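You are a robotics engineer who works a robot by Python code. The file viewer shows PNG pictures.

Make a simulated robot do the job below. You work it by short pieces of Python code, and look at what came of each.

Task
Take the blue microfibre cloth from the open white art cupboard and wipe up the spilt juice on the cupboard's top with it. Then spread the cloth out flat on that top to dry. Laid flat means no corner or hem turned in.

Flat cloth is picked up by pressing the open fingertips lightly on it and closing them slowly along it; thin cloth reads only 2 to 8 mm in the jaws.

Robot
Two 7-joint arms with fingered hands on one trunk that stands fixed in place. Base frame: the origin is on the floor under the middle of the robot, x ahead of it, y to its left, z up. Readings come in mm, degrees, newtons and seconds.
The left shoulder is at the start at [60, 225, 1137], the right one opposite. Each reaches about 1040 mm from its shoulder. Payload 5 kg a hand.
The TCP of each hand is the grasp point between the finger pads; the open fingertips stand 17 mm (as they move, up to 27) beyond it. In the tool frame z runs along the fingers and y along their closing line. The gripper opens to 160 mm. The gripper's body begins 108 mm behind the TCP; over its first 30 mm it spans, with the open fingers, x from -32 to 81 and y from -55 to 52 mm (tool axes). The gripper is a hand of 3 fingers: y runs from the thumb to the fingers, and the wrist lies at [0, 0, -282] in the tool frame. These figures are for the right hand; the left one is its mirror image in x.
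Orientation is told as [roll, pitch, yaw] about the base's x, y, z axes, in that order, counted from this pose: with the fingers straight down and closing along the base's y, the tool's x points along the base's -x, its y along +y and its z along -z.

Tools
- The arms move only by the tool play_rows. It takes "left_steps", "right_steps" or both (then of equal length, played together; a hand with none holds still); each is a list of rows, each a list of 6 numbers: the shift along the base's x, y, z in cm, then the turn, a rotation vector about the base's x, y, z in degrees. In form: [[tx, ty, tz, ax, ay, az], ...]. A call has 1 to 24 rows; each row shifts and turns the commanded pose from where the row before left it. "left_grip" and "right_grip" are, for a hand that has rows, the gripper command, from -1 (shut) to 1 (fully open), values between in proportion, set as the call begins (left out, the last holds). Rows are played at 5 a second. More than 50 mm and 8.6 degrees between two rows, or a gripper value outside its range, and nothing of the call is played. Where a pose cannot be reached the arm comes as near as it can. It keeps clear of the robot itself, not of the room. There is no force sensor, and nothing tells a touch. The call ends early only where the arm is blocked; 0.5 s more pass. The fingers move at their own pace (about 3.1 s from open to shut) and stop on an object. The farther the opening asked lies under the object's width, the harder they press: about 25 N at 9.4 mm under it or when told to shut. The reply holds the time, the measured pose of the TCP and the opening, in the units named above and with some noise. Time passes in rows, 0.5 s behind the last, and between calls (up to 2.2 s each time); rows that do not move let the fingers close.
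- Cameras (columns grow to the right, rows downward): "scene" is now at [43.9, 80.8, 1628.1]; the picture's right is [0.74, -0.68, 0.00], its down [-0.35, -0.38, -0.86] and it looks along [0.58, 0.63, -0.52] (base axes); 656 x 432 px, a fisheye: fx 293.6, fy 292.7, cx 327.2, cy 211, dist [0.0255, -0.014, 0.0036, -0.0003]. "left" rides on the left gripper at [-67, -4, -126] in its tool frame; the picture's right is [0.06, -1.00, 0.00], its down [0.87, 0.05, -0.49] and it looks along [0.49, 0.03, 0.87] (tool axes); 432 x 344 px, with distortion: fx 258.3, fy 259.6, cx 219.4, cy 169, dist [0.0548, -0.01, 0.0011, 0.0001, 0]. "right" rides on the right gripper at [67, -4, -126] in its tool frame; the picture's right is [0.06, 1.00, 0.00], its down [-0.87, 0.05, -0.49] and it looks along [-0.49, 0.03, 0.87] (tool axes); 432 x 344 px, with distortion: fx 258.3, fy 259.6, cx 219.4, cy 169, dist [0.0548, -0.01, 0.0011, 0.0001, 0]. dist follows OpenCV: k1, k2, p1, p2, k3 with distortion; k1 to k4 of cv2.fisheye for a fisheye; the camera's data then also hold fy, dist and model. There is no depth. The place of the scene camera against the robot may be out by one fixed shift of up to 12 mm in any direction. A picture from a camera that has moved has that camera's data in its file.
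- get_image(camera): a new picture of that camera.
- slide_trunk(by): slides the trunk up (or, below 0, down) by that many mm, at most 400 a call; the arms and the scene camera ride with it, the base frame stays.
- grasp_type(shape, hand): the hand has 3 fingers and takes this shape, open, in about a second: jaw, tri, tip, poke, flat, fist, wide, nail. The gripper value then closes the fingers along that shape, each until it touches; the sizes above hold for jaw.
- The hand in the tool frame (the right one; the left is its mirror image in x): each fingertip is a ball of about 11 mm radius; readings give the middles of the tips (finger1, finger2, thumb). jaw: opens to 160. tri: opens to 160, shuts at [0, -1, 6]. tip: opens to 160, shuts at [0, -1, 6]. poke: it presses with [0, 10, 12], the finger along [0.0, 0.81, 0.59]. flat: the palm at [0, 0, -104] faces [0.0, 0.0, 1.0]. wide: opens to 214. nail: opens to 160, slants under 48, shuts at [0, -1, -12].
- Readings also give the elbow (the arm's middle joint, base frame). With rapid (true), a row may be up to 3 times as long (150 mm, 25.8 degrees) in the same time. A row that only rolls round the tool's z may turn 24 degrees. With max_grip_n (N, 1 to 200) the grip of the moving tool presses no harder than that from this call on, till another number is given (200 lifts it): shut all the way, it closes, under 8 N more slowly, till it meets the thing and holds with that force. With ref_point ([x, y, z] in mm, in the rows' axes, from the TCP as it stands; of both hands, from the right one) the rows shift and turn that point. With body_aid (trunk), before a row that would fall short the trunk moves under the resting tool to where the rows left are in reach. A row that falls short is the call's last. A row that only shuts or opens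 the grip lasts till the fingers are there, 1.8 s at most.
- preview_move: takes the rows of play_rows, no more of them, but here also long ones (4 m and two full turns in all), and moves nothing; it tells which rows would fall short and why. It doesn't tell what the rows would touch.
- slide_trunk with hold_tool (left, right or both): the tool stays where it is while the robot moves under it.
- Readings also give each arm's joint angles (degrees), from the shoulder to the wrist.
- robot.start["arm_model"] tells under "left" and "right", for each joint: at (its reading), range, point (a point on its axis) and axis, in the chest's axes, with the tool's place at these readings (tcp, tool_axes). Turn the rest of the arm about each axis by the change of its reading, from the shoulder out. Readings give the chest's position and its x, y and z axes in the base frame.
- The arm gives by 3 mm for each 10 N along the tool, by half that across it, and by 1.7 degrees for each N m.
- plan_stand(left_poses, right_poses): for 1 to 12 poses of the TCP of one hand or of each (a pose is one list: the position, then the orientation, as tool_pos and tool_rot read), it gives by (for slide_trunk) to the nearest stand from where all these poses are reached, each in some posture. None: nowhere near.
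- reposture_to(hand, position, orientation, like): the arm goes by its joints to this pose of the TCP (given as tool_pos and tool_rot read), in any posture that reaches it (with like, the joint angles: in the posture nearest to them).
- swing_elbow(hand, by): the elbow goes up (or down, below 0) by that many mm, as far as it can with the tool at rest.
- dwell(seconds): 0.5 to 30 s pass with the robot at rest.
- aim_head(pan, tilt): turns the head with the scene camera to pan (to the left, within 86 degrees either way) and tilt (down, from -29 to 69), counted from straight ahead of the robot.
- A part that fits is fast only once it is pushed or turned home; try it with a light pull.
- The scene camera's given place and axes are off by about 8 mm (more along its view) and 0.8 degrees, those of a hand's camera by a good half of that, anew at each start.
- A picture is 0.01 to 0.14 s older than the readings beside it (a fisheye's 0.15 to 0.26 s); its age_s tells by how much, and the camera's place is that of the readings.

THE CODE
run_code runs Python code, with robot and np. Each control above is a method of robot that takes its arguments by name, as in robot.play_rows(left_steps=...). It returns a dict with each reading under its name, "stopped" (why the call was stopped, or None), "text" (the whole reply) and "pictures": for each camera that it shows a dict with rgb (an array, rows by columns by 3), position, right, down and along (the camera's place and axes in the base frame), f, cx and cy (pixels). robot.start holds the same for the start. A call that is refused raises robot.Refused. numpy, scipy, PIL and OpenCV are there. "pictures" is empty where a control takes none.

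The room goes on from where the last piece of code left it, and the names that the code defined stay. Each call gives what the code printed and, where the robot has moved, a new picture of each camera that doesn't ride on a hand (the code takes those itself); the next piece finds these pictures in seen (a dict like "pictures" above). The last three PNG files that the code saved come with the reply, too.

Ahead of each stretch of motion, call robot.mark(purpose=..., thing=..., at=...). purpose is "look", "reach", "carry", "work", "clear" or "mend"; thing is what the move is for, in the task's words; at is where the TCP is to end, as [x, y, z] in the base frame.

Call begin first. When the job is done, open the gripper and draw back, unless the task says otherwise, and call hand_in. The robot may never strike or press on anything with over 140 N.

Request:
begin()

```text
The code runs in /workdir/runs/start0.
time: 0.0
left_tool_pos: [470.6, 567.2, 1108.1]
left_tool_rot: [-0.1, 0.0, 0.0]
left_finger_gap: 159.9
left_shape: jaw
left_fingertips: [[-14.9, 90.7, 6.3], [14.9, 91.3, 6.3], [0.5, -91.9, 4.8]]
left_joint angles: [24.3, 11.6, -6.5, 89.7, -40.4, 81.9, 40.7]
left_elbow: [165.9, 408.0, 1480.6]
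right_tool_pos: [590.7, 55.0, 1059.7]
right_tool_rot: [0.0, 0.0, 0.0]
right_finger_gap: 159.9
right_shape: jaw
right_fingertips: [[15.4, 89.5, 7.0], [-14.6, 89.5, 7.2], [-0.4, -92.6, 4.8]]
right_joint angles: [-34.2, 44.8, -3.4, 78.5, -38.7, 80.7, -74.2]
right_elbow: [315.6, -151.4, 1437.2]
trunk travel left (down, up): [-525.0, 65.0]
chest position: [0.5, -0.7, 1137.1]
chest axes: [[1.0, 0.0002, -0.0001], [-0.0002, 1.0, -0.0002], [0.0001, 0.0002, 1.0]]
head pan, tilt: [47.5, 31.1]
at 0 s; pictures: scene
```

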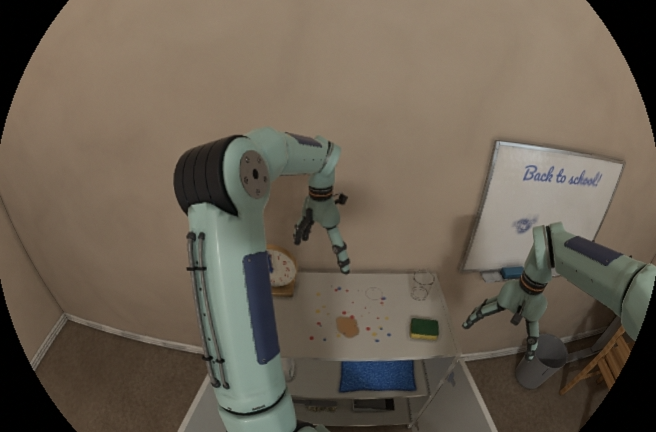

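```python
from PIL import Image
import cv2, json
print(robot.start.keys())
pics={}
for c in ['scene','left','right']:
    r=robot.get_image(camera=c)
    p=r['pictures'][c]; pics[c]=p
    print(c,{k:v for k,v in p.items() if k!='rgb'})
    im=Image.fromarray(p['rgb'])
    if c=='scene':
        im=im.crop((180,230,520,432)).resize((1360,808),Image.LANCZOS)
    else: im=im.resize((im.width*2,im.height*2),Image.LANCZOS)
    im.save(c+'.png')
print(robot.start['arm_model'])
```

```text
dict_keys(['stopped', 'text', 'time', 'left_tool_pos', 'left_tool_rot', 'left_finger_gap', 'left_shape', 'left_fingertips', 'left_joint angles', 'left_elbow', 'right_tool_pos', 'right_tool_rot', 'right_finger_gap', 'right_shape', 'right_fingertips', 'right_joint angles', 'right_elbow', 'trunk travel left (down, up)', 'chest position', 'chest axes', 'head pan, tilt', 'pictures', 'arm_model'])
scene {'position': array([  43.9,   80.8, 1628.1]), 'right': array([ 0.7374, -0.6754,  0.    ]), 'down': array([-0.3491, -0.3813, -0.856 ]), 'along': array([ 0.5782,  0.6312, -0.517 ]), 'f': 293.6, 'cx': 327.2, 'cy': 211.0, 'fy': 292.7, 'dist': array([ 0.0255, -0.014 ,  0.0036, -0.0003]), 'model': 'fisheye', 'age_s': 0.212}
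left {'position': array([ 538.6,  563.2, 1234. ]), 'right': array([-0.0626, -0.9981,  0.001 ]), 'down': array([-0.8699,  0.055 ,  0.4902]), 'along': array([-0.4892,  0.0298, -0.8717]), 'f': 258.3, 'cx': 219.4, 'cy': 169.0, 'fy': 259.6, 'dist': array([ 0.0548, -0.01  ,  0.0011,  0.0001,  0.    ]), 'model': 'radial', 'age_s': 0.045}
right {'position': array([ 524. ,   53. , 1184.5]), 'right': array([-0.0618,  0.9981,  0.002 ]), 'down': array([0.8692, 0.0528, 0.4917]), 'along': array([ 0.4906,  0.0321, -0.8708]), 'f': 258.3, 'cx': 219.4, 'cy': 169.0, 'fy': 259.6, 'dist': array([ 0.0548, -0.01  ,  0.0011,  0.0001,  0.    ]), 'model': 'radial', 'age_s': 0.032}
{'left': {'at': [24.31, 11.61, -6.55, 89.71, -40.45, 81.87, 40.71], 'range': [[-129.0, 129.0], [-84.0, 118.0], [-147.0, 147.0], [2.0, 147.0], [-164.0, 164.0], [-164.0, 164.0], [-172.0, 172.0]], 'point': [[59.9, 166.1, -160.3], [59.9, 224.6, 0.1], [82.0, 274.5, 107.6], [166.2, 406.5, 344.3], [268.3, 468.6, 338.8], [470.3, 566.5, 253.3], [470.3, 566.5, 183.3]], 'axis': [[-0.0001, 0.3428, 0.9394], [-0.4117, 0.8561, -0.3124], [-0.1833, -0.4135, -0.8919], [-0.5107, 0.8152, -0.2731], [-0.8409, -0.4075, 0.3561], [-0.6566, 0.5645, 0.5002], [-0.0001, -0.0002, 1.0]], 'slides': [False, False, False, False, False, False, False], 'tcp': [470.3, 566.6, -28.5], 'tool_axes': [[-1.0, -0.0002, -0.0001], [-0.0002, 1.0, 0.0002], [0.0001, 0.0002, -1.0]]}, 'right': {'at': [-34.16, 44.8, -3.4, 78.53, -38.73, 80.67, -74.19], 'range': [[-129.0, 129.0], [-84.0, 118.0], [-147.0, 147.0], [2.0, 147.0], [-164.0, 164.0], [-164.0, 164.0], [-172.0, 172.0]], 'point': [[59.9, -166.4, -160.4], [59.9, -225.0, 0.0], [130.2, -209.5, 96.7], [318.2, -151.3, 301.2], [417.4, -84.9, 294.1], [591.1, 55.1, 205.0], [591.1, 55.2, 135.0]], 'axis': [[0.0001, 0.3431, -0.9393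], [-0.5616, 0.7772, 0.2838], [0.583, 0.1283, 0.8023], [-0.5257, 0.8124, 0.2522], [0.723, 0.5829, -0.3708], [-0.2363, 0.8336, -0.4993], [0.0004, 0.0012, -1.0]], 'slides': [False, False, False, False, False, False, False], 'tcp': [591.2, 55.4, -76.7], 'tool_axes': [[-1.0, -0.0007, -0.0004], [-0.0007, 1.0, 0.0012], [0.0004, 0.0012, -1.0]]}}
at 0 s; pictures: scene.png, left.png, right.png
```

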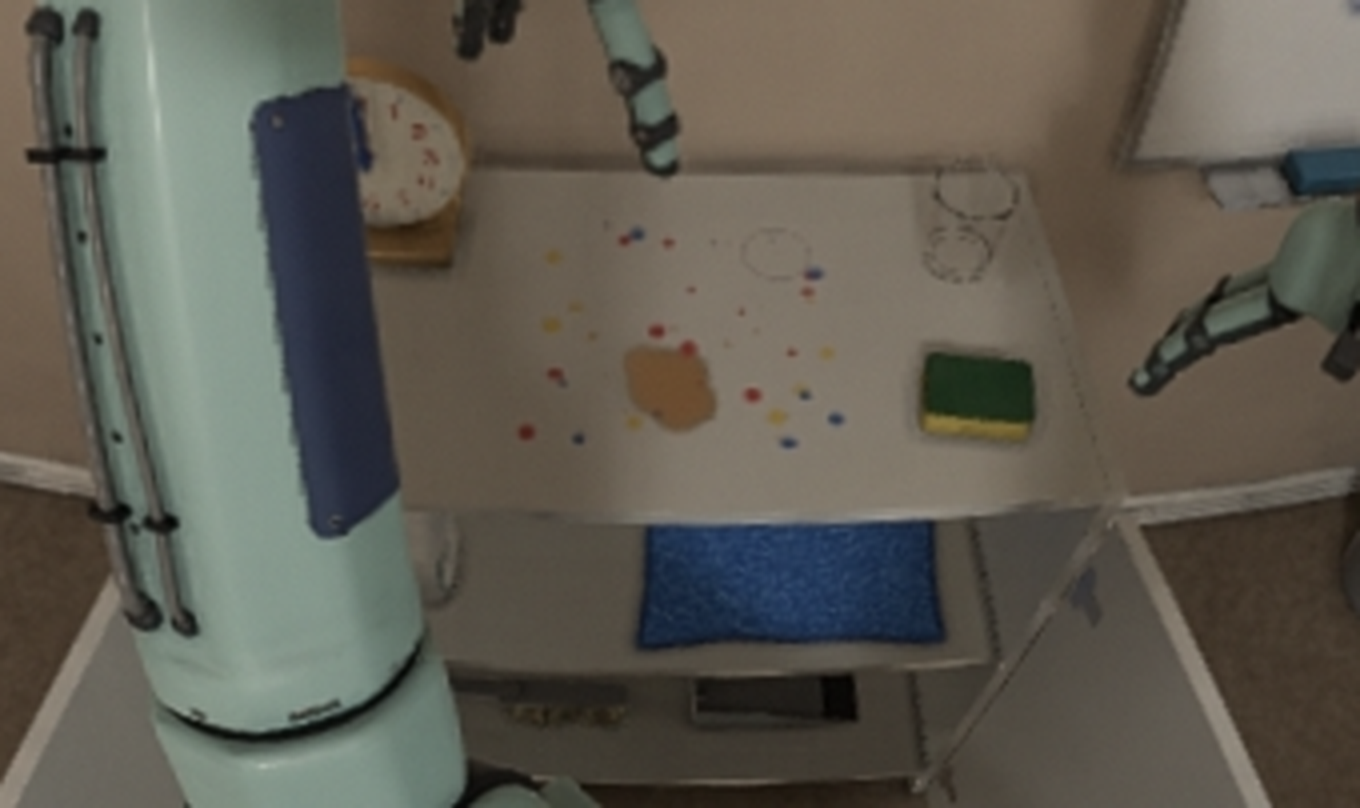

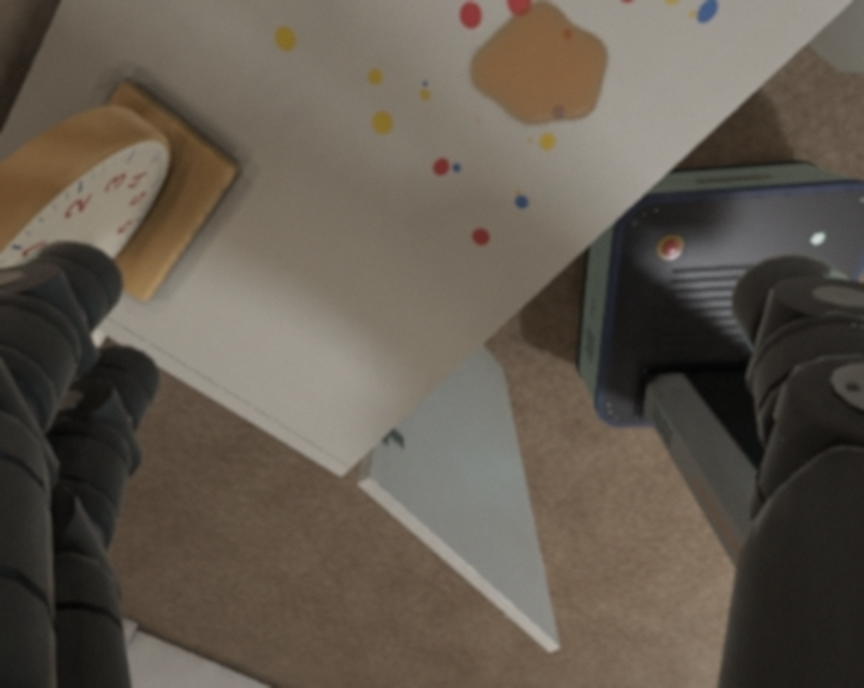

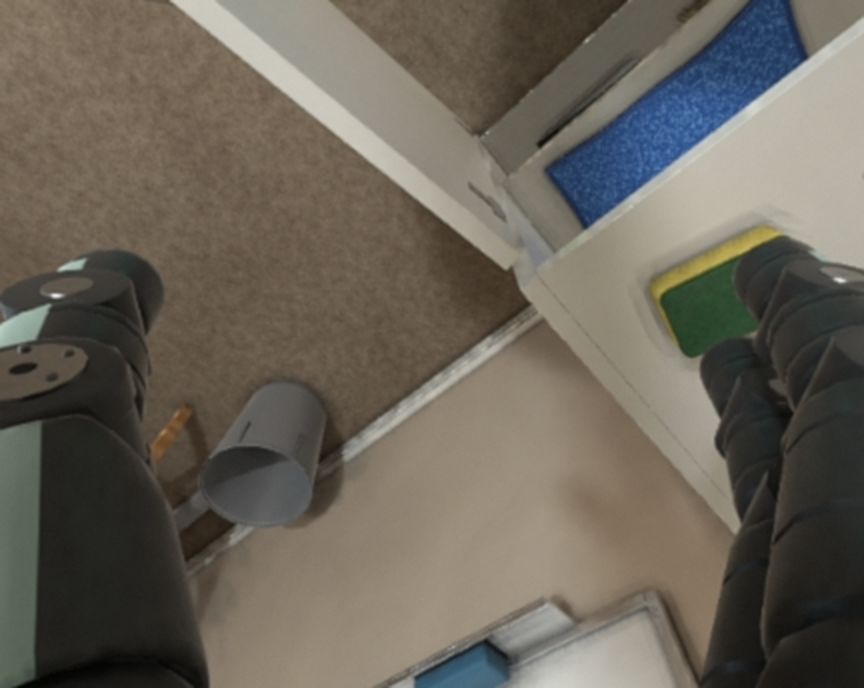

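```python
from scipy.spatial.transform import Rotation as Rot
np.set_printoptions(precision=1,suppress=True,linewidth=160)
def Km(p): return np.array([[p['f'],0,p['cx']],[0,p['fy'],p['cy']],[0,0,1.]])
def Rm(p):
    M=np.array([p['right'],p['down'],p['along']]).T
    U,_,V=np.linalg.svd(M); return U@V
def ray(p,u,v):
    a=np.array([[[u,v]]],float)
    if p['model']=='fisheye': n=cv2.fisheye.undistortPoints(a,Km(p),np.array(p['dist']))[0,0]
    else: n=cv2.undistortPoints(a,Km(p),np.array(p['dist']))[0,0]
    d=Rm(p)@np.array([n[0],n[1],1]); return np.array(p['position']),d/np.linalg.norm(d)
def proj(p,X):
    X=np.atleast_2d(np.array(X,float)); c=(X-p['position'])@Rm(p)
    if p['model']=='fisheye': return cv2.fisheye.projectPoints(c[None],np.zeros(3),np.zeros(3),Km(p),np.array(p['dist']))[0].reshape(-1,2)
    return cv2.projectPoints(c,np.zeros(3),np.zeros(3),Km(p),np.array(p['dist']))[0].reshape(-1,2)
def onz(p,u,v,z):
    o,d=ray(p,u,v); return o+d*(z-o[2])/d[2]
def tri(*obs):
    A=np.zeros((3,3));b=np.zeros(3);rs=[ray(*o) for o in obs]
    for o,d in rs:
        M=np.eye(3)-np.outer(d,d);A+=M;b+=M@o
    X=np.linalg.solve(A,b)
    return X,np.array([np.linalg.norm(np.cross(X-o,d)) for o,d in rs])
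S=lambda u,v:(pics['scene'],180+(u+.5)/4-.5,230+(v+.5)/4-.5)
L=lambda u,v:(pics['left'],(u+.5)/2-.5,(v+.5)/2-.5)
R=lambda u,v:(pics['right'],(u+.5)/2-.5,(v+.5)/2-.5)
for n,o in dict(red1=(S(526,432),L(481,237)),blue=(S(578,438),L(521,201)),yel=(S(553,257),L(286,38)),yel2=(S(551,325),L(382,122)),red=(S(656,331),L(470,15)),bl2=(S(788,442),L(707,10)),
   clockcorner=(S(451,262),L(236,172)),clothFR=(S(945,639),R(546,170)),clothFL=(S(638,646),R(775,-5)),topFR=(S(1120,497),R(525,286)),shelfFR=(S(998,660),R(503,180)),sponge=(S(1033,418),R(660,298)),low=(S(918,785),R(481,137)),door=(S(1116,520),R(515,265))).items():
    print(n,*tri(*o))
```

```text
red1 [389.1 535.7 790.1] [0.8 0.8]
blue [417.8 501.5 790.1] [1.7 1.7]
yel [546.3 679.1 780.6] [2.4 2.4]
yel2 [486.1 613.6 784.6] [1.9 1.9]
red [551.3 541.9 787.1] [3.4 3.4]
bl2 [541.1 375.6 793.6] [3.8 3.8]
clockcorner [458.9 732.2 795.4] [2. 2.]
clothFR [666.  208.9 439.5] [3.4 3.4]
clothFL [451.9 454.  405.8] [9.4 9.4]
topFR [695.1 134.3 779. ] [3.6 3.6]
shelfFR [682.6 149.8 439.8] [4.4 4.4]
sponge [680.7 230.7 823.1] [1.7 1.7]
low [690.8 146.5  -3.6] [9.5 9.5]
door [682.5 125.8 765.1] [3.5 3.5]
at 0 s; pictures: none, as the robot has not moved
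```

```python
def avg(c,n=6):
    ps=[robot.get_image(camera=c)['pictures'][c] for i in range(n)]
    p=dict(ps[-1]); p['rgb']=np.mean([q['rgb'].astype(float) for q in ps],0).round().astype(np.uint8)
    for k in ['position','right','down','along']: p[k]=np.mean([q[k] for q in ps],0)
    return p
for c in ['scene','left','right']: pics[c]=avg(c)
P0=dict(pics)
for u,v in [(405,513),(600,516),(800,516),(1000,508),(1120,497),(1028,175),(800,174),(480,170)]:
    print(u,v,onz(*S(u,v),787))
for u,v in [(343,474),(484,345),(640,200),(850,5),(100,335),(60,0),(0,130)]:
    print('L',u,v,onz(*L(u,v),787))
for u,v in [(525,286),(700,150),(860,25),(735,530)]:
    print('R',u,v,onz(*R(u,v),787))
def zoom(p,box,s,name,gain=1.):
    im=Image.fromarray(np.clip(p['rgb']*gain,0,255).astype(np.uint8)).crop(box); im=im.resize((im.width*s,im.height*s),Image.BICUBIC); im.save(name)
zoom(pics['scene'],(270,330,500,432),6,'a.png',1.6)
zoom(pics['right'],(200,0,432,180),5,'b.png',1.2)
```

```text
405 513 [264.2 539.3 787. ]
600 516 [379.3 435.6 787. ]
800 516 [492.9 324.4 787. ]
1000 508 [610.1 206.3 787. ]
1120 497 [686.7 130.6 787. ]
1028 175 [980.1 409.7 787. ]
800 174 [806.1 588.9 787. ]
480 170 [566.  820.9 787. ]
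L 343 474 [116.5 700.7 787. ]
L 484 345 [277.5 534.4 787. ]
L 640 200 [412.  398.7 787. ]
L 850 5 [538.6 271.7 787. ]
L 100 335 [312.6 906.  787. ]
L 60 0 [577.  828.4 787. ]
L 0 130 [496.4 911.  787. ]
R 525 286 [693.6 136.  787. ]
R 700 150 [581.  246.1 787. ]
R 860 25 [502.6 322.  787. ]
R 735 530 [965.3 402.7 787. ]
at 0 s; pictures: a.png, b.png
```

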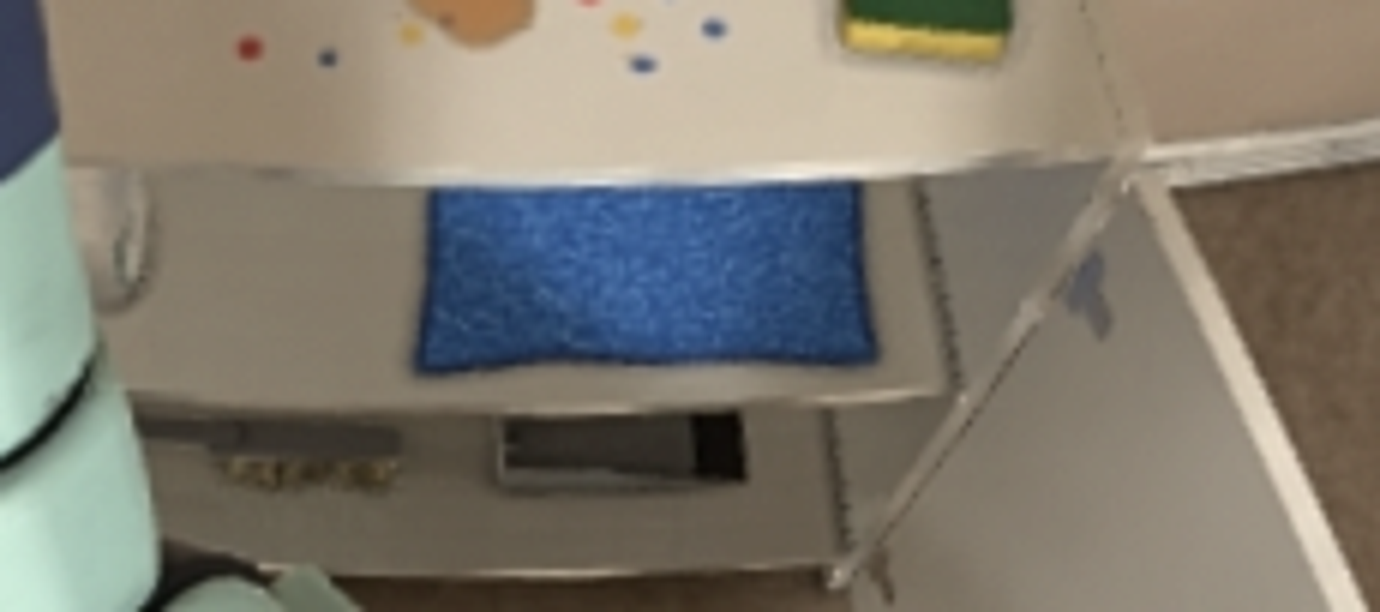

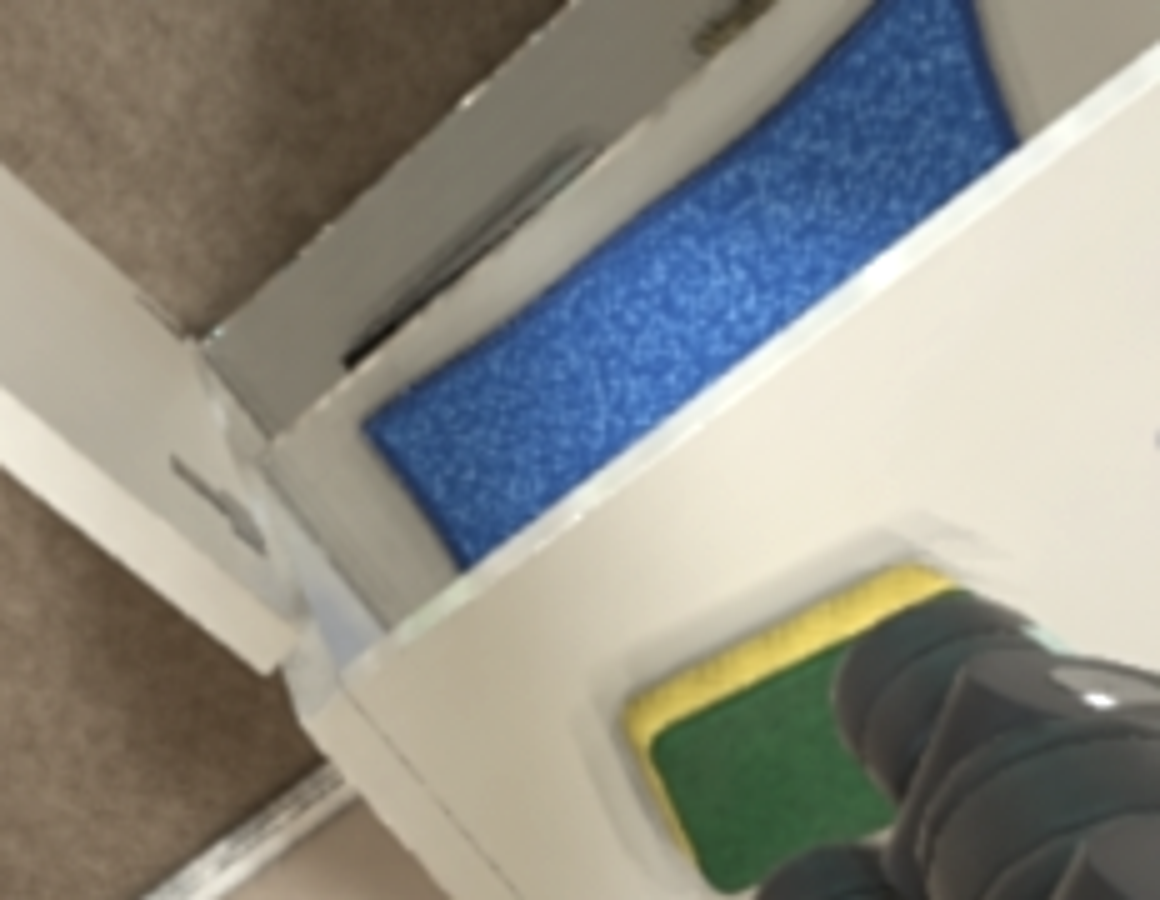

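```python
th=np.radians(45.3)
A_=np.array([np.sin(th),-np.cos(th),0]);B_=np.array([np.cos(th),np.sin(th),0]);Z_=np.array([0,0,1.])
O_=np.array([403,417,0.])
C=np.array([A_,B_,Z_]).T
def W(a,b=None,z=None):
    v=np.array(a if b is None else [a,b,z],float); return O_+v@C.T
def Cc(X): return (np.array(X,float)-O_)@C
def plan(p,z,ar=(-450,450),br=(-60,450),s=1.5,gain=1.3,grid=True):
    aa=np.arange(ar[0],ar[1],1/s);bb=np.arange(br[1],br[0],-1/s)
    AA,BB=np.meshgrid(aa,bb);X=W(np.stack([AA.ravel(),BB.ravel(),np.full(AA.size,z)],1))
    uv=proj(p,X).astype(np.float32)
    c=(X-p['position'])@Rm(p); bad=c[:,2]<(0.35*np.linalg.norm(c,axis=1) if p['model']!='fisheye' else 0)
    uv[bad]=-10
    im=cv2.remap(p['rgb'],uv[:,0].reshape(AA.shape),uv[:,1].reshape(AA.shape),cv2.INTER_CUBIC)
    im=np.clip(im*gain,0,255).astype(np.uint8)
    if grid:
        ov=im.copy()
        for a in range(int(np.ceil(ar[0]/50))*50,ar[1],50):
            x=int((a-ar[0])*s);cv2.line(ov,(x,0),(x,im.shape[0]),(0,255,0) if a%100==0 else (200,255,200),1)
        for b in range(int(np.ceil(br[0]/50))*50,br[1],50):
            y=int((br[1]-b)*s);cv2.line(ov,(0,y),(im.shape[1],y),(0,255,0) if b%100==0 else (200,255,200),1)
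        im=cv2.addWeighted(ov,.3,im,.7,0)
        for a in range(int(np.ceil(ar[0]/100))*100,ar[1],100): cv2.putText(im,str(a),(int((a-ar[0])*s)+2,12),0,.45,(255,255,0),1)
        for b in range(int(np.ceil(br[0]/100))*100,br[1],100): cv2.putText(im,str(b),(2,int((br[1]-b)*s)-2),0,.45,(255,255,0),1)
    return im
def sv(im,n): Image.fromarray(im).save(n)
sv(plan(pics['scene'],787),'a.png');sv(plan(pics['left'],787),'b.png')
sv(np.vstack([plan(pics['scene'],440,br=(-60,300),gain=1.6),plan(pics['right'],440,br=(-60,300),gain=1.)]),'c.png')
print(Cc([0,0,0]),Cc([60,225,1137]),Cc([60,-225,1137]),Cc(pics['scene']['position']))
print(Cc(robot.start['left_tool_pos']),Cc(robot.start['right_tool_pos']))
```

```text
[   6.9 -579.9    0. ] [-108.8 -377.7 1137. ] [ 207.8 -697.6 1137. ] [ -18.8 -491.6 1628.1]
[ -57.6  154.3 1108.1] [ 388.  -125.3 1059.7]
at 0 s; pictures: a.png, b.png, c.png
```

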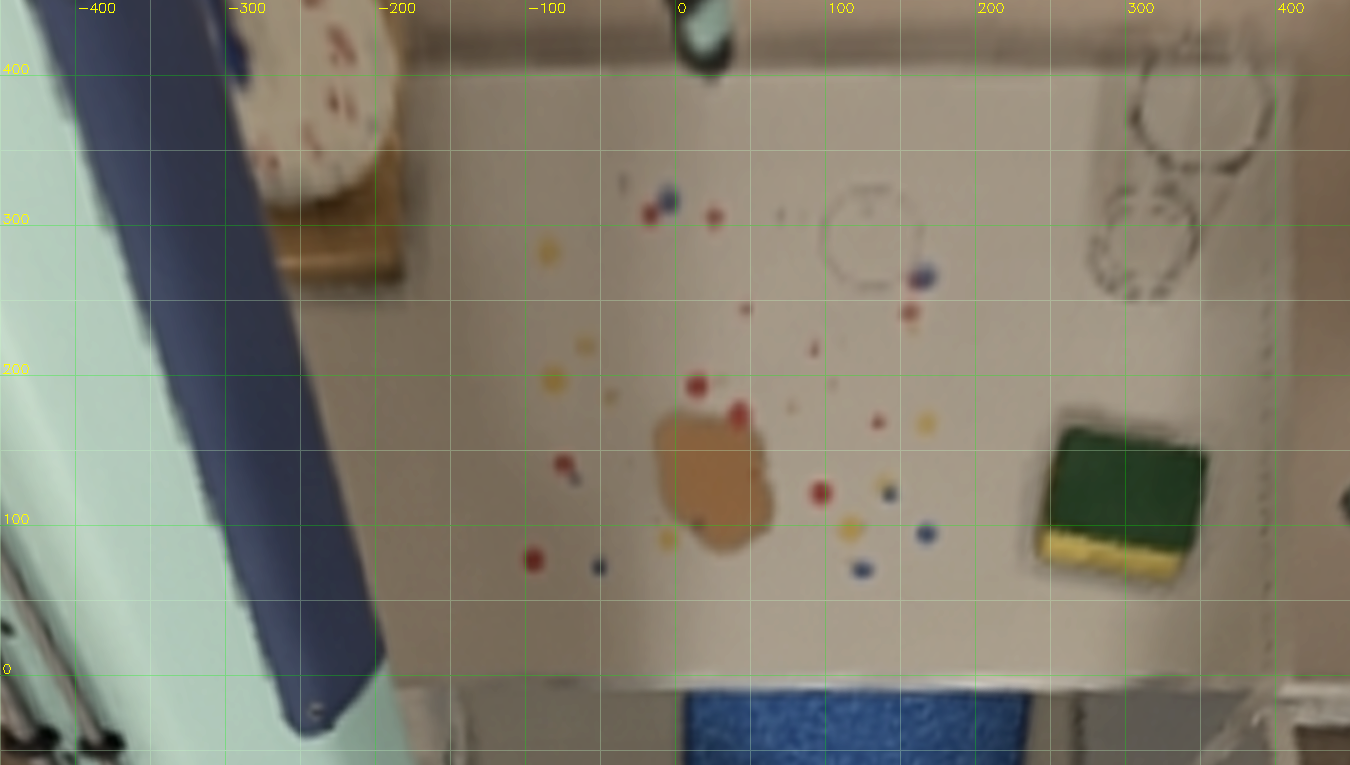

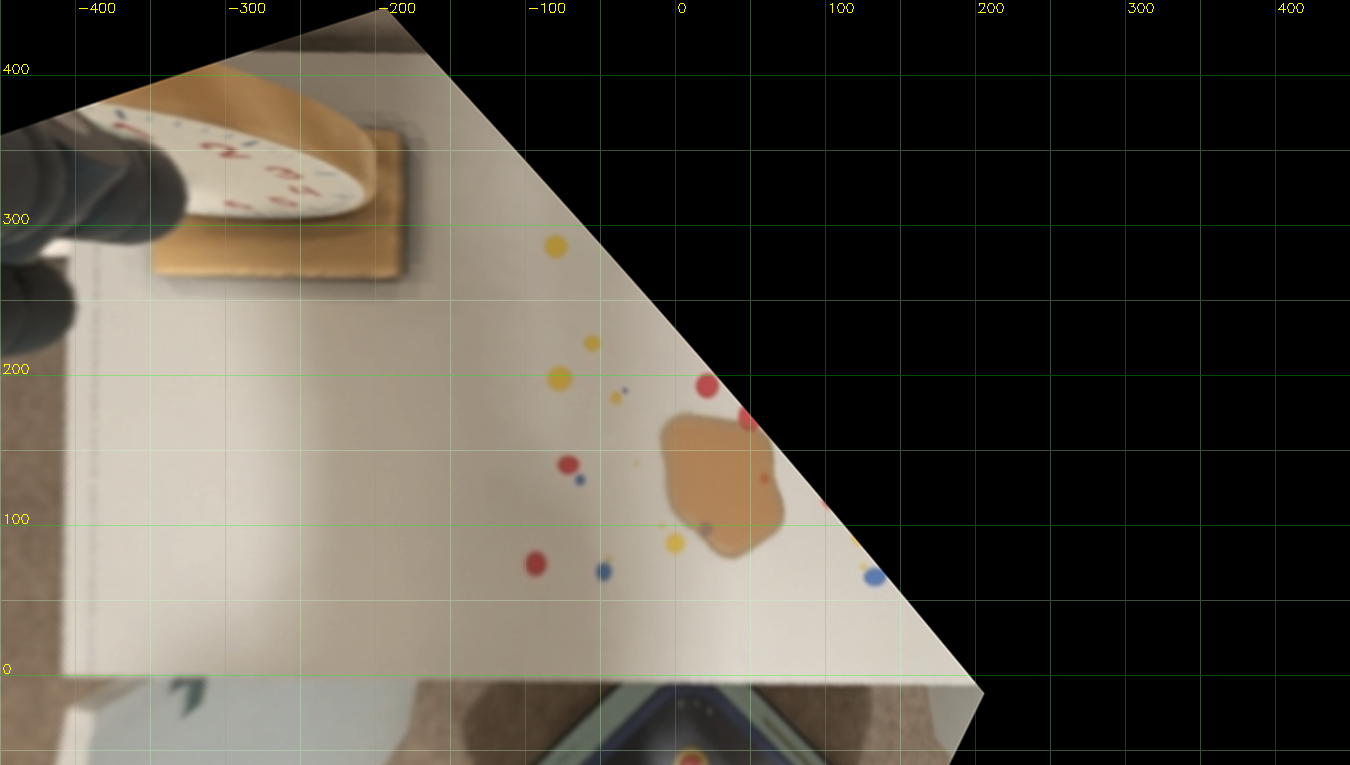

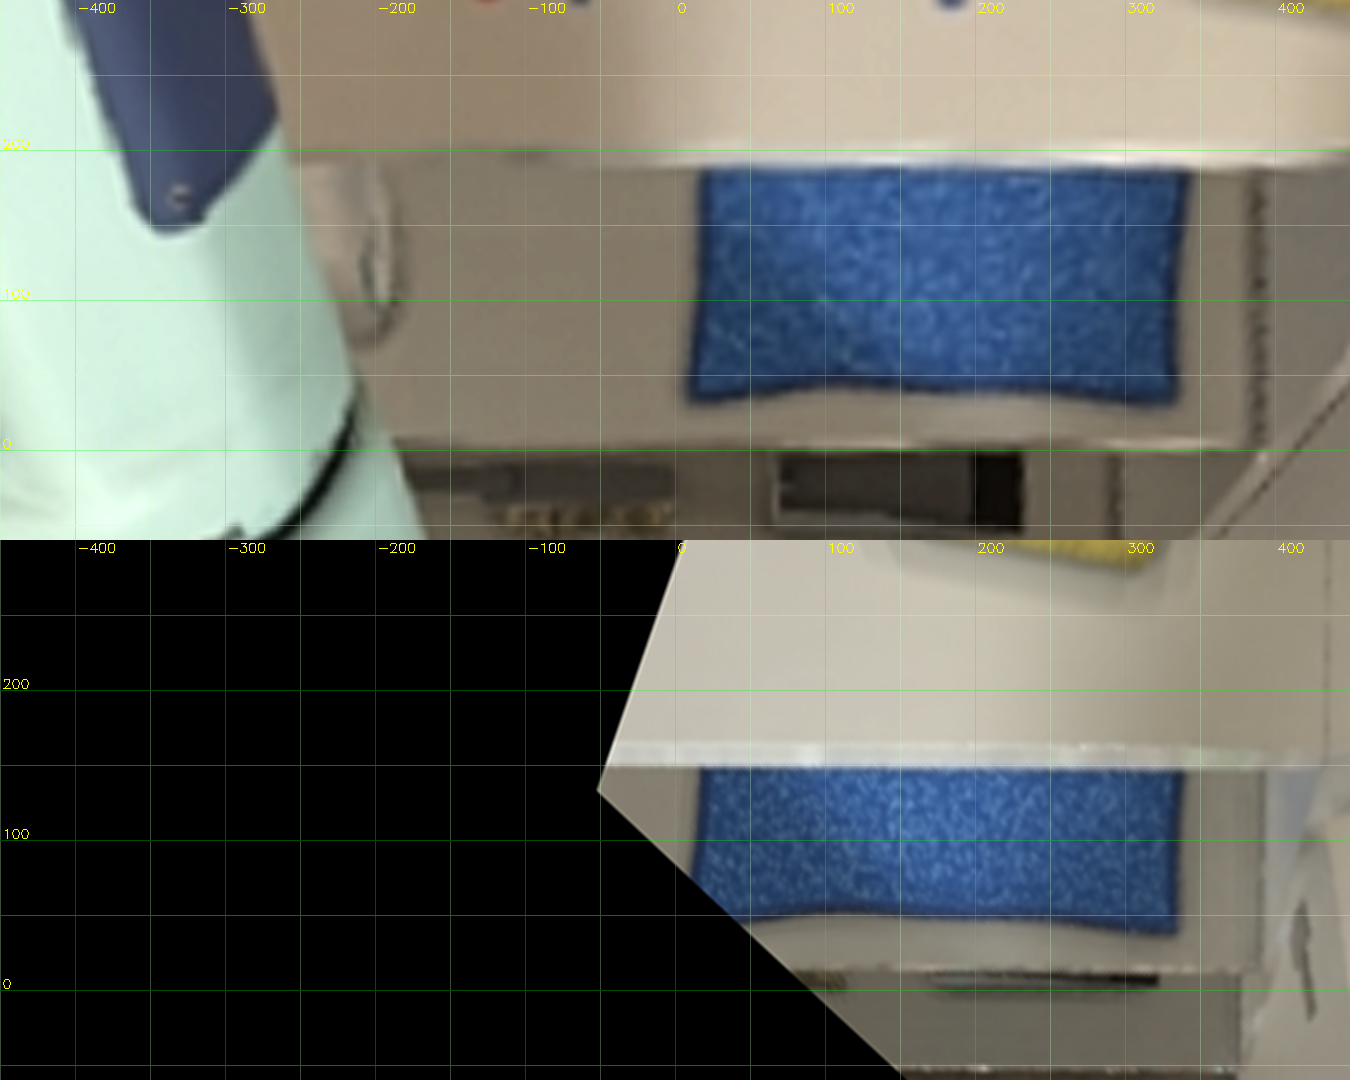

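```python
for o in [S(1120,520),S(1262,806),R(515,265),R(180,0),L(360,483),L(555,650),S(112,580),S(0,790)]:
    print(Cc(onz(*o,772)))
am=robot.start['arm_model']
def fk(hand,q,zc=1137.):
    m=am[hand];Rr=np.eye(3);t=np.zeros(3);pts=[];axs=[]
    for i in range(7):
        ax=np.array(m['axis'][i]);ax=ax/np.linalg.norm(ax);p=np.array(m['point'][i])
        pts.append(Rr@p+t);axs.append(Rr@ax)
        Ri=Rot.from_rotvec(ax*np.radians(q[i]-m['at'][i])).as_matrix()
        t=t+Rr@(p-Ri@p);Rr=Rr@Ri
    off=np.array([0,0,zc])
    return Rr@np.array(m['tcp'])+t+off,Rr@np.array(m['tool_axes']).T,np.array(pts)+off,np.array(axs)
for e in [2,10,20,30,40]:
    q=list(am['right']['at']);q[3]=e;_,_,pts,_=fk('right',q);print(e,np.linalg.norm(pts[5]-pts[1]))
R0=np.diag([-1.,1,-1])
def Rtool(rpy): return Rot.from_euler('xyz',rpy,degrees=True).as_matrix()@R0
def rpy(Rt): return Rot.from_matrix(Rt@R0.T).as_euler('xyz',degrees=True)
def ori(tilt,yaw=0,roll=0):
    # fingers lean toward +b by tilt; roll about b; yaw about z, in cupboard axes
    return Rot.from_rotvec(Z_*np.radians(yaw)).as_matrix()@Rot.from_rotvec(B_*np.radians(roll)).as_matrix()@Rot.from_rotvec(A_*np.radians(tilt)).as_matrix()@Rtool([0,0,45.3])
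print(rpy(ori(30)),C.T@ori(30))
def pose(a,b,z,t,y=0): return [float(v) for v in list(W(a,b,z))+list(rpy(ori(t,y)))]
print(robot.plan_stand(left_poses=[pose(45,65,457,30),pose(45,-90,500,30)],right_poses=[pose(300,65,457,30),pose(300,-90,500,30)]))
print(robot.plan_stand(left_poses=[pose(-80,330,1100,85),pose(-80,50,804,30)],right_poses=[pose(180,320,1100,85),pose(180,50,804,30),pose(30,180,804,30)]))
```

```text
[404.6 -18.3 772. ]
[ 460.5 -292.7  772. ]
[401.3  -9.7 772. ]
[ 454.2 -302.   772. ]
[-414.8  -30.6  772. ]
[-489.5 -453.2  772. ]
[-414.8  -99.8  772. ]
[-451.5 -298.4  772. ]
2 756.2262489910369
10 758.9072346336375
20 757.0802466482062
30 749.5148860947085
40 736.2694514349696
[ -0.  -30.   45.3] [[ 0.  -1.   0. ]
 [-0.9 -0.   0.5]
 [-0.5 -0.  -0.9]]
{'stopped': None, 'text': 'by: -100.0', 'by': -100.0, 'pictures': {}}
{'stopped': None, 'text': 'by: None', 'by': None, 'pictures': {}}
at 0 s; pictures: scene
```

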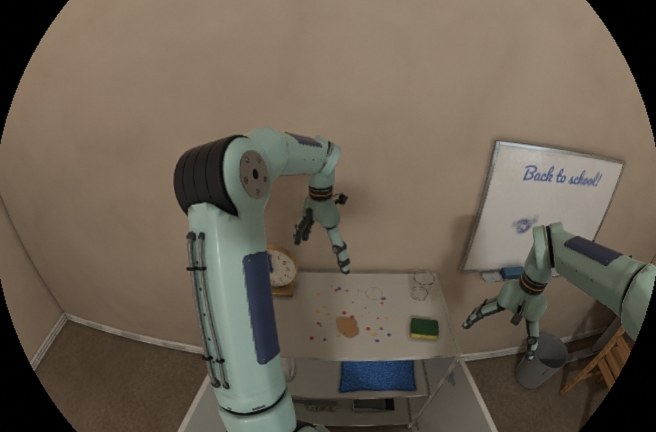

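```python
for p_ in [pose(180,320,1100,85),pose(180,300,1100,80),pose(180,330,1100,90),pose(180,50,804,30),pose(30,180,804,30),pose(30,180,804,40),pose(30,180,804,35,10)]:
    print(Cc(p_[:3]),robot.plan_stand(right_poses=[p_])['text'])
def ik(hand,P,Rt,q0,zc,it=60):
    q=np.array(q0,float);rg=np.array(am[hand]['range'])
    for k in range(it):
        p,Rr,pts,axs=fk(hand,q,zc)
        e=np.r_[(P-p)/300,Rot.from_matrix(Rt@Rr.T).as_rotvec()]
        if np.linalg.norm(e)<1e-4:break
        J=np.array([np.r_[np.cross(axs[i],p-pts[i])/300,axs[i]] for i in range(7)]).T
        dq=J.T@np.linalg.solve(J@J.T+1e-3*np.eye(6),e)
        dq*=min(1,.2/np.abs(dq).max());q=np.clip(q+np.degrees(dq),rg[:,0],rg[:,1])
    return q,np.linalg.norm(e)*300
def sim(hand,way,q0):
    q=np.array(q0,float);p,Rr,_,_=fk(hand,q,way[0][2]);zc=way[0][2]
    for P,Rt,z1 in way:
        rv=Rot.from_matrix(Rt@Rr.T).as_rotvec()
        for s in np.linspace(0,1,15)[1:]:
            q,e=ik(hand,p+(P-p)*s,Rot.from_rotvec(rv*s).as_matrix()@Rr,q,zc+(z1-zc)*s)
        p,Rr,zc=P,Rt,z1
        _,_,pts,_=fk(hand,q,zc)
        print(hand,Cc(P),'q',q,'e%.1f'%e,'elb',Cc(pts[3]),'wr',Cc(pts[5]))
for zc in [1000,880]:
  print(zc)
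  sim('left',[(W(-57,154,1108),Rtool([0,0,0]),1137),(W(20,-80,950),ori(20),1137),(W(45,-100,700),ori(30),zc),(W(45,-60,520),ori(30),zc),(W(45,65,457),ori(30),zc),(W(45,-100,520),ori(30),zc),(W(-60,-80,850),ori(30),1100),(W(-150,130,850),ori(30),1100),(W(-80,330,1100),ori(85),1100),(W(-80,50,804),ori(30),1100)],am['left']['at'])
  sim('right',[(W(388,-125,1060),Rtool([0,0,0]),1137),(W(300,-100,950),ori(20),1137),(W(300,-100,700),ori(30),zc),(W(300,-60,520),ori(30),zc),(W(300,65,457),ori(30),zc),(W(300,-100,520),ori(30),zc),(W(180,-80,850),ori(30),1100),(W(30,130,804),ori(35),1100),(W(180,320,1100),ori(85),1100),(W(180,50,804),ori(30),1100)],am['right']['at'])
```

```text
code6:2: UserWarning: Gimbal lock detected. Setting third angle to zero since it is not possible to uniquely determine all angles.
  for p_ in [pose(180,320,1100,85),pose(180,300,1100,80),pose(180,330,1100,90),pose(180,50,804,30),pose(30,180,804,30),pose(30,180,804,40),pose(30,180,804,35,10)]:
[ 180.  320. 1100.] by: None
[ 180.  300. 1100.] by: 0.0
[ 180.  330. 1100.] by: None
[180.  50. 804.] by: -100.0
[ 30. 180. 804.] by: None
[ 30. 180. 804.] by: -100.0
[ 30. 180. 804.] by: None
1000
left [ -57.  154. 1108.] q [ 24.3  11.7  -6.5  89.7 -40.4  81.8  40.7] e0.0 elb [-160.7 -173.5 1481.1] wr [ -56.9  154.  1389.8]
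left [ 20. -80. 950.] q [ 12.9   2.4   8.4 147.  -93.   39.1 172. ] e122.3 elb [-170.3 -237.5 1510.3] wr [  39.8 -146.9 1238.3]
left [  45. -100.  700.] q [  63.6   71.3   66.4  147.  -164.   134.9  172. ] e84.9 elb [-209.1   12.7  994.3] wr [  88.5 -172.   933.9]
left [ 45. -60. 520.] q [  68.    79.5   39.8  144.3 -164.   110.6  172. ] e200.0 elb [-235.3   -4.   917.4] wr [  36.  -198.3  795. ]
left [ 45.  65. 457.] q [  73.4   83.7   43.3  120.9 -164.    88.5  172. ] e119.2 elb [-262.4  -23.   885.5] wr [ 43.1 -78.5 712.4]
left [  45. -100.  520.] q [  64.2   81.    36.9  147.  -164.   116.6  172. ] e225.3 elb [-209.1    2.3  910.2] wr [  39.  -226.2  798. ]
left [-60. -80. 850.] q [ 105.9   60.1   90.7  147.  -156.6  110.8  168.6] e206.3 elb [-426.4 -139.6 1170.4] wr [ -81.7  -86.6 1101.8]
left [-150.  130.  850.] q [ 113.6   65.7   93.5  133.9 -142.9   86.3  138.7] e0.0 elb [-458.9 -181.2 1137.7] wr [-149.9  -10.9 1094.1]
left [ -80.  330. 1100.] q [  99.2   44.8   82.7  127.8 -164.    80.7  172. ] e184.1 elb [-372.7 -121.9 1265.7] wr [ -75.9   23.4 1134.8]
left [-80.  50. 804.] q [ 100.9   54.8   74.1  146.9 -154.1   83.8  169.8] e0.0 elb [-402.5 -118.3 1194.8] wr [ -79.9  -90.9 1048.1]
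right [ 388. -125. 1060.] q [-34.2  44.8  -3.4  78.6 -38.8  80.7 -74.1] e0.0 elb [ 339.3 -463.6 1438.2] wr [ 388.  -125.  1341.7]
right [ 300. -100.  950.] q [-32.8  44.1   3.8 106.5 -44.5  29.8 -77. ] e0.0 elb [ 341.8 -467.7 1440.4] wr [ 300.  -196.3 1214.7]
right [ 300. -100.  700.] q [-49.2  58.  -23.  115.7 -37.3 -14.3 -54.3] e0.0 elb [ 253.3 -393.6 1261.5] wr [ 300.  -240.8  944. ]
right [300. -60. 520.] q [-46.   84.9 -25.   97.5 -26.3 -24.9 -53.2] e0.0 elb [ 231.5 -306.5 1096.4] wr [ 300.  -200.8  764. ]
right [300.  65. 457.] q [-29.2  98.7  -4.6  58.9 -50.2   6.  -61.8] e0.0 elb [ 303.  -306.6  971.3] wr [299.9 -75.9 701. ]
right [ 300. -100.  520.] q [-48.8  84.7 -28.1 105.1 -21.3 -33.1 -52. ] e0.0 elb [ 214.4 -307.4 1102.5] wr [ 299.9 -240.8  764. ]
right [180. -80. 850.] q [-63.3  55.9 -20.4 114.1 -31.5  -3.6 -51.9] e0.0 elb [ 171.6 -418.5 1389.2] wr [ 179.9 -220.8 1094. ]
right [ 30. 130. 804.] q [-62.2  84.9  -9.1  60.3 -33.1  23.6 -58.5] e0.0 elb [ 110.4 -324.6 1219.2] wr [  30.   -31.6 1034.8]
right [ 180.  320. 1100.] q [-60.3  91.2 -50.   38.9  -6.4 -16.4 -37.8] e0.0 elb [ 138.5 -308.8 1182.8] wr [ 179.9   39.4 1124.6]
right [180.  50. 804.] q [-47.5  70.1  -3.8  85.1 -51.8  15.2 -50.3] e0.0 elb [ 231.9 -343.7 1292.3] wr [ 180.   -90.8 1048. ]
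880
left [ -57.  154. 1108.] q [ 24.3  11.7  -6.5  89.7 -40.4  81.8  40.7] e0.0 elb [-160.7 -173.5 1481.1] wr [ -56.9  154.  1389.8]
left [ 20. -80. 950.] q [ 12.9   2.4   8.4 147.  -93.   39.1 172. ] e122.3 elb [-170.3 -237.5 1510.3] wr [  39.8 -146.9 1238.3]
left [  45. -100.  700.] q [  64.9   62.5   96.5  147.  -146.9  139.4  172. ] e90.8 elb [-223.6    1.6  954. ] wr [  84.  -175.9  967.9]
left [ 45. -60. 520.] q [  67.6   72.    55.9  147.  -164.   120.7  172. ] e94.8 elb [-236.3    4.1  858.1] wr [  58.2 -169.4  760.4]
left [ 45.  65. 457.] q [  74.1   73.2   53.7  131.9 -164.    96.2  172. ] e56.0 elb [-276.5  -13.   842.7] wr [ 44.3 -76.5 703.5]
left [  45. -100.  520.] q [  62.9   74.4   54.   147.  -164.   128.4  172. ] e117.7 elb [-204.    12.5  846. ] wr [  75.2 -187.7  755.1]
left [-60. -80. 850.] q [ 105.7   61.4   90.9  147.  -157.4  112.6  167.2] e204.2 elb [-427.2 -138.2 1161.6] wr [ -80.9  -86.7 1100.2]
left [-150.  130.  850.] q [ 113.5   67.    94.2  133.9 -143.8   88.   137.3] e0.0 elb [-459.8 -181.5 1128.7] wr [-149.9  -10.9 1094.1]
left [ -80.  330. 1100.] q [  99.2   44.8   82.7  127.8 -164.    80.7  172. ] e184.1 elb [-372.7 -121.9 1265.7] wr [ -75.9   23.4 1134.8]
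left [-80.  50. 804.] q [ 100.9   54.8   74.1  146.9 -154.1   83.8  169.8] e0.0 elb [-402.5 -118.3 1194.8] wr [ -79.9  -90.9 1048.1]
right [ 388. -125. 1060.] q [-34.2  44.8  -3.4  78.6 -38.8  80.7 -74.1] e0.0 elb [ 339.3 -463.6 1438.2] wr [ 388.  -125.  1341.7]
right [ 300. -100.  950.] q [-32.8  44.1   3.8 106.5 -44.5  29.8 -77. ] e0.0 elb [ 341.8 -467.7 1440.4] wr [ 300.  -196.3 1214.7]
right [ 300. -100.  700.] q [-40.1  41.   -7.1 115.5 -46.6   9.  -62.5] e0.0 elb [ 313.7 -482.3 1204.4] wr [ 300.  -240.8  944. ]
right [300. -60. 520.] q [-46.7  68.1 -21.7 105.9 -35.8 -15.  -53.7] e0.0 elb [ 252.1 -351.3 1082.4] wr [ 300.  -200.8  764. ]
right [300.  65. 457.] q [-32.5  83.1  -3.6  73.1 -49.3   8.8 -62.6] e0.0 elb [ 311.1 -316.4  962.4] wr [300.  -75.8 701. ]
right [ 300. -100.  520.] q [-50.4  67.2 -26.3 113.6 -31.3 -22.9 -52.8] e0.0 elb [ 232.8 -356.1 1093.4] wr [ 300.  -240.8  764. ]
right [180. -80. 850.] q [-63.4  55.9 -20.5 114.1 -32.2  -3.6 -51.1] e0.0 elb [ 171.3 -418.5 1389.2] wr [ 179.9 -220.8 1094. ]
right [ 30. 130. 804.] q [-62.1  84.9  -8.7  60.3 -33.9  23.7 -58. ] e0.0 elb [ 111.3 -324.3 1219.2] wr [  30.   -31.6 1034.8]
right [ 180.  320. 1100.] q [-60.5  91.4 -50.5  38.9  -6.6 -16.4 -37. ] e0.0 elb [ 137.8 -308.8 1182.3] wr [ 179.9   39.4 1124.6]
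right [180.  50. 804.] q [-47.2  70.1  -3.4  85.1 -52.9  15.5 -49.6] e0.0 elb [ 233.4 -343.6 1292. ] wr [ 180.   -90.8 1048. ]
at 0 s; pictures: scene
```

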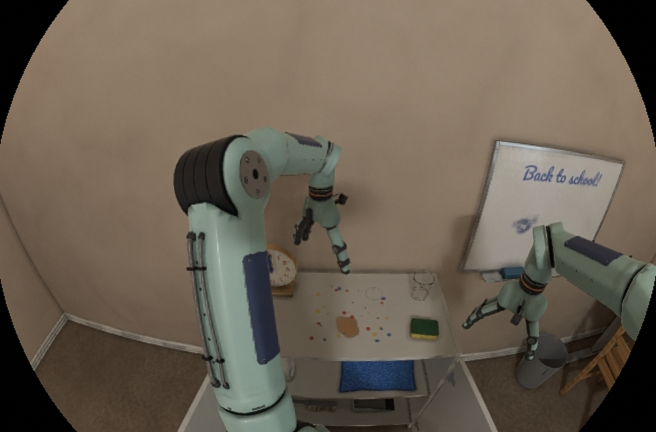

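```python
import warnings; warnings.filterwarnings('ignore')
FLIP=np.diag([-1.,-1,1])
def oL(t,y=0,r=0): return ori(t,y,r)@FLIP
def oR(t,y=0,r=0): return ori(t,y,r)
cmd={h:(np.array(robot.start[h+'_tool_pos']),Rtool(robot.start[h+'_tool_rot'])) for h in ['left','right']}
def rows_from(start,poses):
    p,Rr=start;out=[]
    for P,Rt in poses:
        out.append([float(v) for v in np.r_[(P-p)/10,np.degrees(Rot.from_matrix(Rt@Rr.T).as_rotvec())]]);p,Rr=P,Rt
    return out
def lin(s,e,n,ease=True):
    rv=Rot.from_matrix(e[1]@s[1].T).as_rotvec();out=[]
    for i in range(1,n+1):
        u=i/n
        if ease: u=.5*u+.5*(.5-.5*np.cos(np.pi*u))
        out.append((s[0]+(e[0]-s[0])*u,Rot.from_rotvec(rv*u).as_matrix()@s[1]))
    return out
dzT=330
wayL=[(W(45,-90,850),oL(0)),(W(45,-20,500+dzT),oL(15)),(W(45,65,457+dzT),oL(30)),(W(45,-90,520+dzT),oL(0)),(W(-170,-60,870),oL(0)),(W(-170,150,870),oL(0)),(W(-80,330,1110),oL(60)),(W(-80,50,804),oL(0))]
wayR=[(W(300,-90,850),oR(10)),(W(300,-20,500+dzT),oR(20)),(W(300,65,457+dzT),oR(30)),(W(300,-90,520+dzT),oR(10)),(W(50,-60,870),oR(20)),(W(30,170,804),oR(40)),(W(180,300,1110),oR(80)),(W(180,50,804),oR(15))]
sim('left',[(*cmd['left'],1137)]+[(*w,1137) for w in wayL],am['left']['at'])
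sim('right',[(*cmd['right'],1137)]+[(*w,1137) for w in wayR],am['right']['at'])
r=robot.preview_move(left_steps=rows_from(cmd['left'],wayL),right_steps=rows_from(cmd['right'],wayR));print(r)
```

```text
left [ -57.6  154.3 1108.1] q [ 24.4  11.7  -6.6  89.5 -40.3  81.9  40.5] e0.0 elb [-160.7 -173.2 1480.9] wr [ -57.9  154.6 1389.9]
left [ 45. -90. 850.] q [ 17.1  22.4   0.6 141.4 -69.5  25.3  -7.4] e0.0 elb [-102.5 -127.2 1453.1] wr [  45.   -90.  1131.8]
left [ 45. -20. 830.] q [  12.    27.5   -6.8  141.5 -119.6   27.8   39.1] e0.0 elb [ -71.  -111.4 1437.7] wr [  45.   -93.  1102.2]
left [ 45.  65. 787.] q [  20.2   39.3   -3.2  136.5 -153.3   48.5   56.2] e0.0 elb [ -54.4  -54.2 1371.6] wr [  45.   -75.9 1031. ]
left [ 45. -90. 850.] q [ 13.6  22.4  -3.4 141.4 -67.   23.8  -8.9] e0.0 elb [ -94.9 -131.2 1456. ] wr [  45.   -90.  1131.8]
left [-170.  -60.  870.] q [ 50.3   8.2  -4.  141.7 -44.6  20.2 -67.4] e0.0 elb [-210.9 -191.  1479.7] wr [-170.   -60.  1151.8]
left [-170.  150.  870.] q [ 52.9  25.4   3.9 103.1 -35.4  44.7 -88.8] e0.0 elb [-209.7  -95.  1406.3] wr [-170.1  150.  1151.8]
left [ -80.  330. 1110.] q [  26.5   11.7  -10.8  113.9 -152.6   26.8   42.6] e0.0 elb [-167.8 -172.1 1479.1] wr [ -80.1   85.9 1250.9]
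left [-80.  50. 804.] q [ 39.   27.8  -3.  122.8 -47.1  24.  -54.8] e0.0 elb [-161.7  -81.7 1405.7] wr [ -80.1   50.  1085.8]
right [ 388.  -125.3 1059.7] q [-34.2  44.8  -3.4  78.7 -38.7  80.6 -74.1] e0.0 elb [ 339.4 -463.7 1438.3] wr [ 388.  -125.2 1341.4]
right [300. -90. 850.] q [-31.3  58.5   3.7  95.5 -44.6  37.3 -82. ] e0.0 elb [ 343.7 -396.4 1368.5] wr [ 300.  -138.9 1127.4]
right [300. -20. 830.] q [-32.4  64.    1.5  89.9 -45.4  25.1 -75.2] e0.0 elb [ 334.1 -372.1 1339.2] wr [ 300.  -116.3 1094.7]
right [300.  65. 787.] q [-33.3  74.9  -1.5  77.7 -45.3  13.6 -69.3] e0.0 elb [ 317.1 -334.3 1274.3] wr [ 300.   -75.8 1031. ]
right [300. -90. 850.] q [-31.2  58.5   3.8  95.5 -44.8  37.4 -81.8] e0.0 elb [ 344.2 -396.5 1368.3] wr [ 300.  -138.9 1127.4]
right [ 50. -60. 870.] q [-61.4  63.4  -2.   96.1 -42.9  25.9 -49.8] e0.0 elb [ 153.3 -385.1 1386.4] wr [  49.9 -156.3 1134.7]
right [ 30. 170. 804.] q [-59.1  93.6  -6.4  49.4 -45.2  21.7 -49.1] e0.0 elb [ 115.7 -308.9 1193.9] wr [  30.   -11.1 1019.8]
right [ 180.  300. 1110.] q [-64.3  89.4 -52.4  48.3 -16.8 -19.  -24.2] e0.0 elb [ 116.  -317.9 1238.3] wr [ 179.9   22.6 1158.9]
right [180.  50. 804.] q [-36.1  80.4  15.9  65.3 -59.8  49.2 -74. ] e0.0 elb [ 279.4 -316.8 1249.5] wr [ 180.   -22.9 1076.1]
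{'stopped': None, 'text': 'every row is in reach\nleft fingertips at the last pose, as now bent (base frame): [[435.0, 434.0, 798.0], [456.0, 455.0, 798.0], [316.0, 573.0, 799.0]]\nright fingertips at the last pose, as now bent (base frame): [[494.0, 381.0, 794.0], [514.0, 401.0, 802.0], [633.0, 263.0, 800.0]]', 'every row is in reach': '', 'left fingertips at the last pose, as now bent (base frame)': [[435.0, 434.0, 798.0], [456.0, 455.0, 798.0], [316.0, 573.0, 799.0]], 'right fingertips at the last pose, as now bent (base frame)': [[494.0, 381.0, 794.0], [514.0, 401.0, 802.0], [633.0, 263.0, 800.0]], 'pictures': {}}
at 0 s; pictures: scene
```

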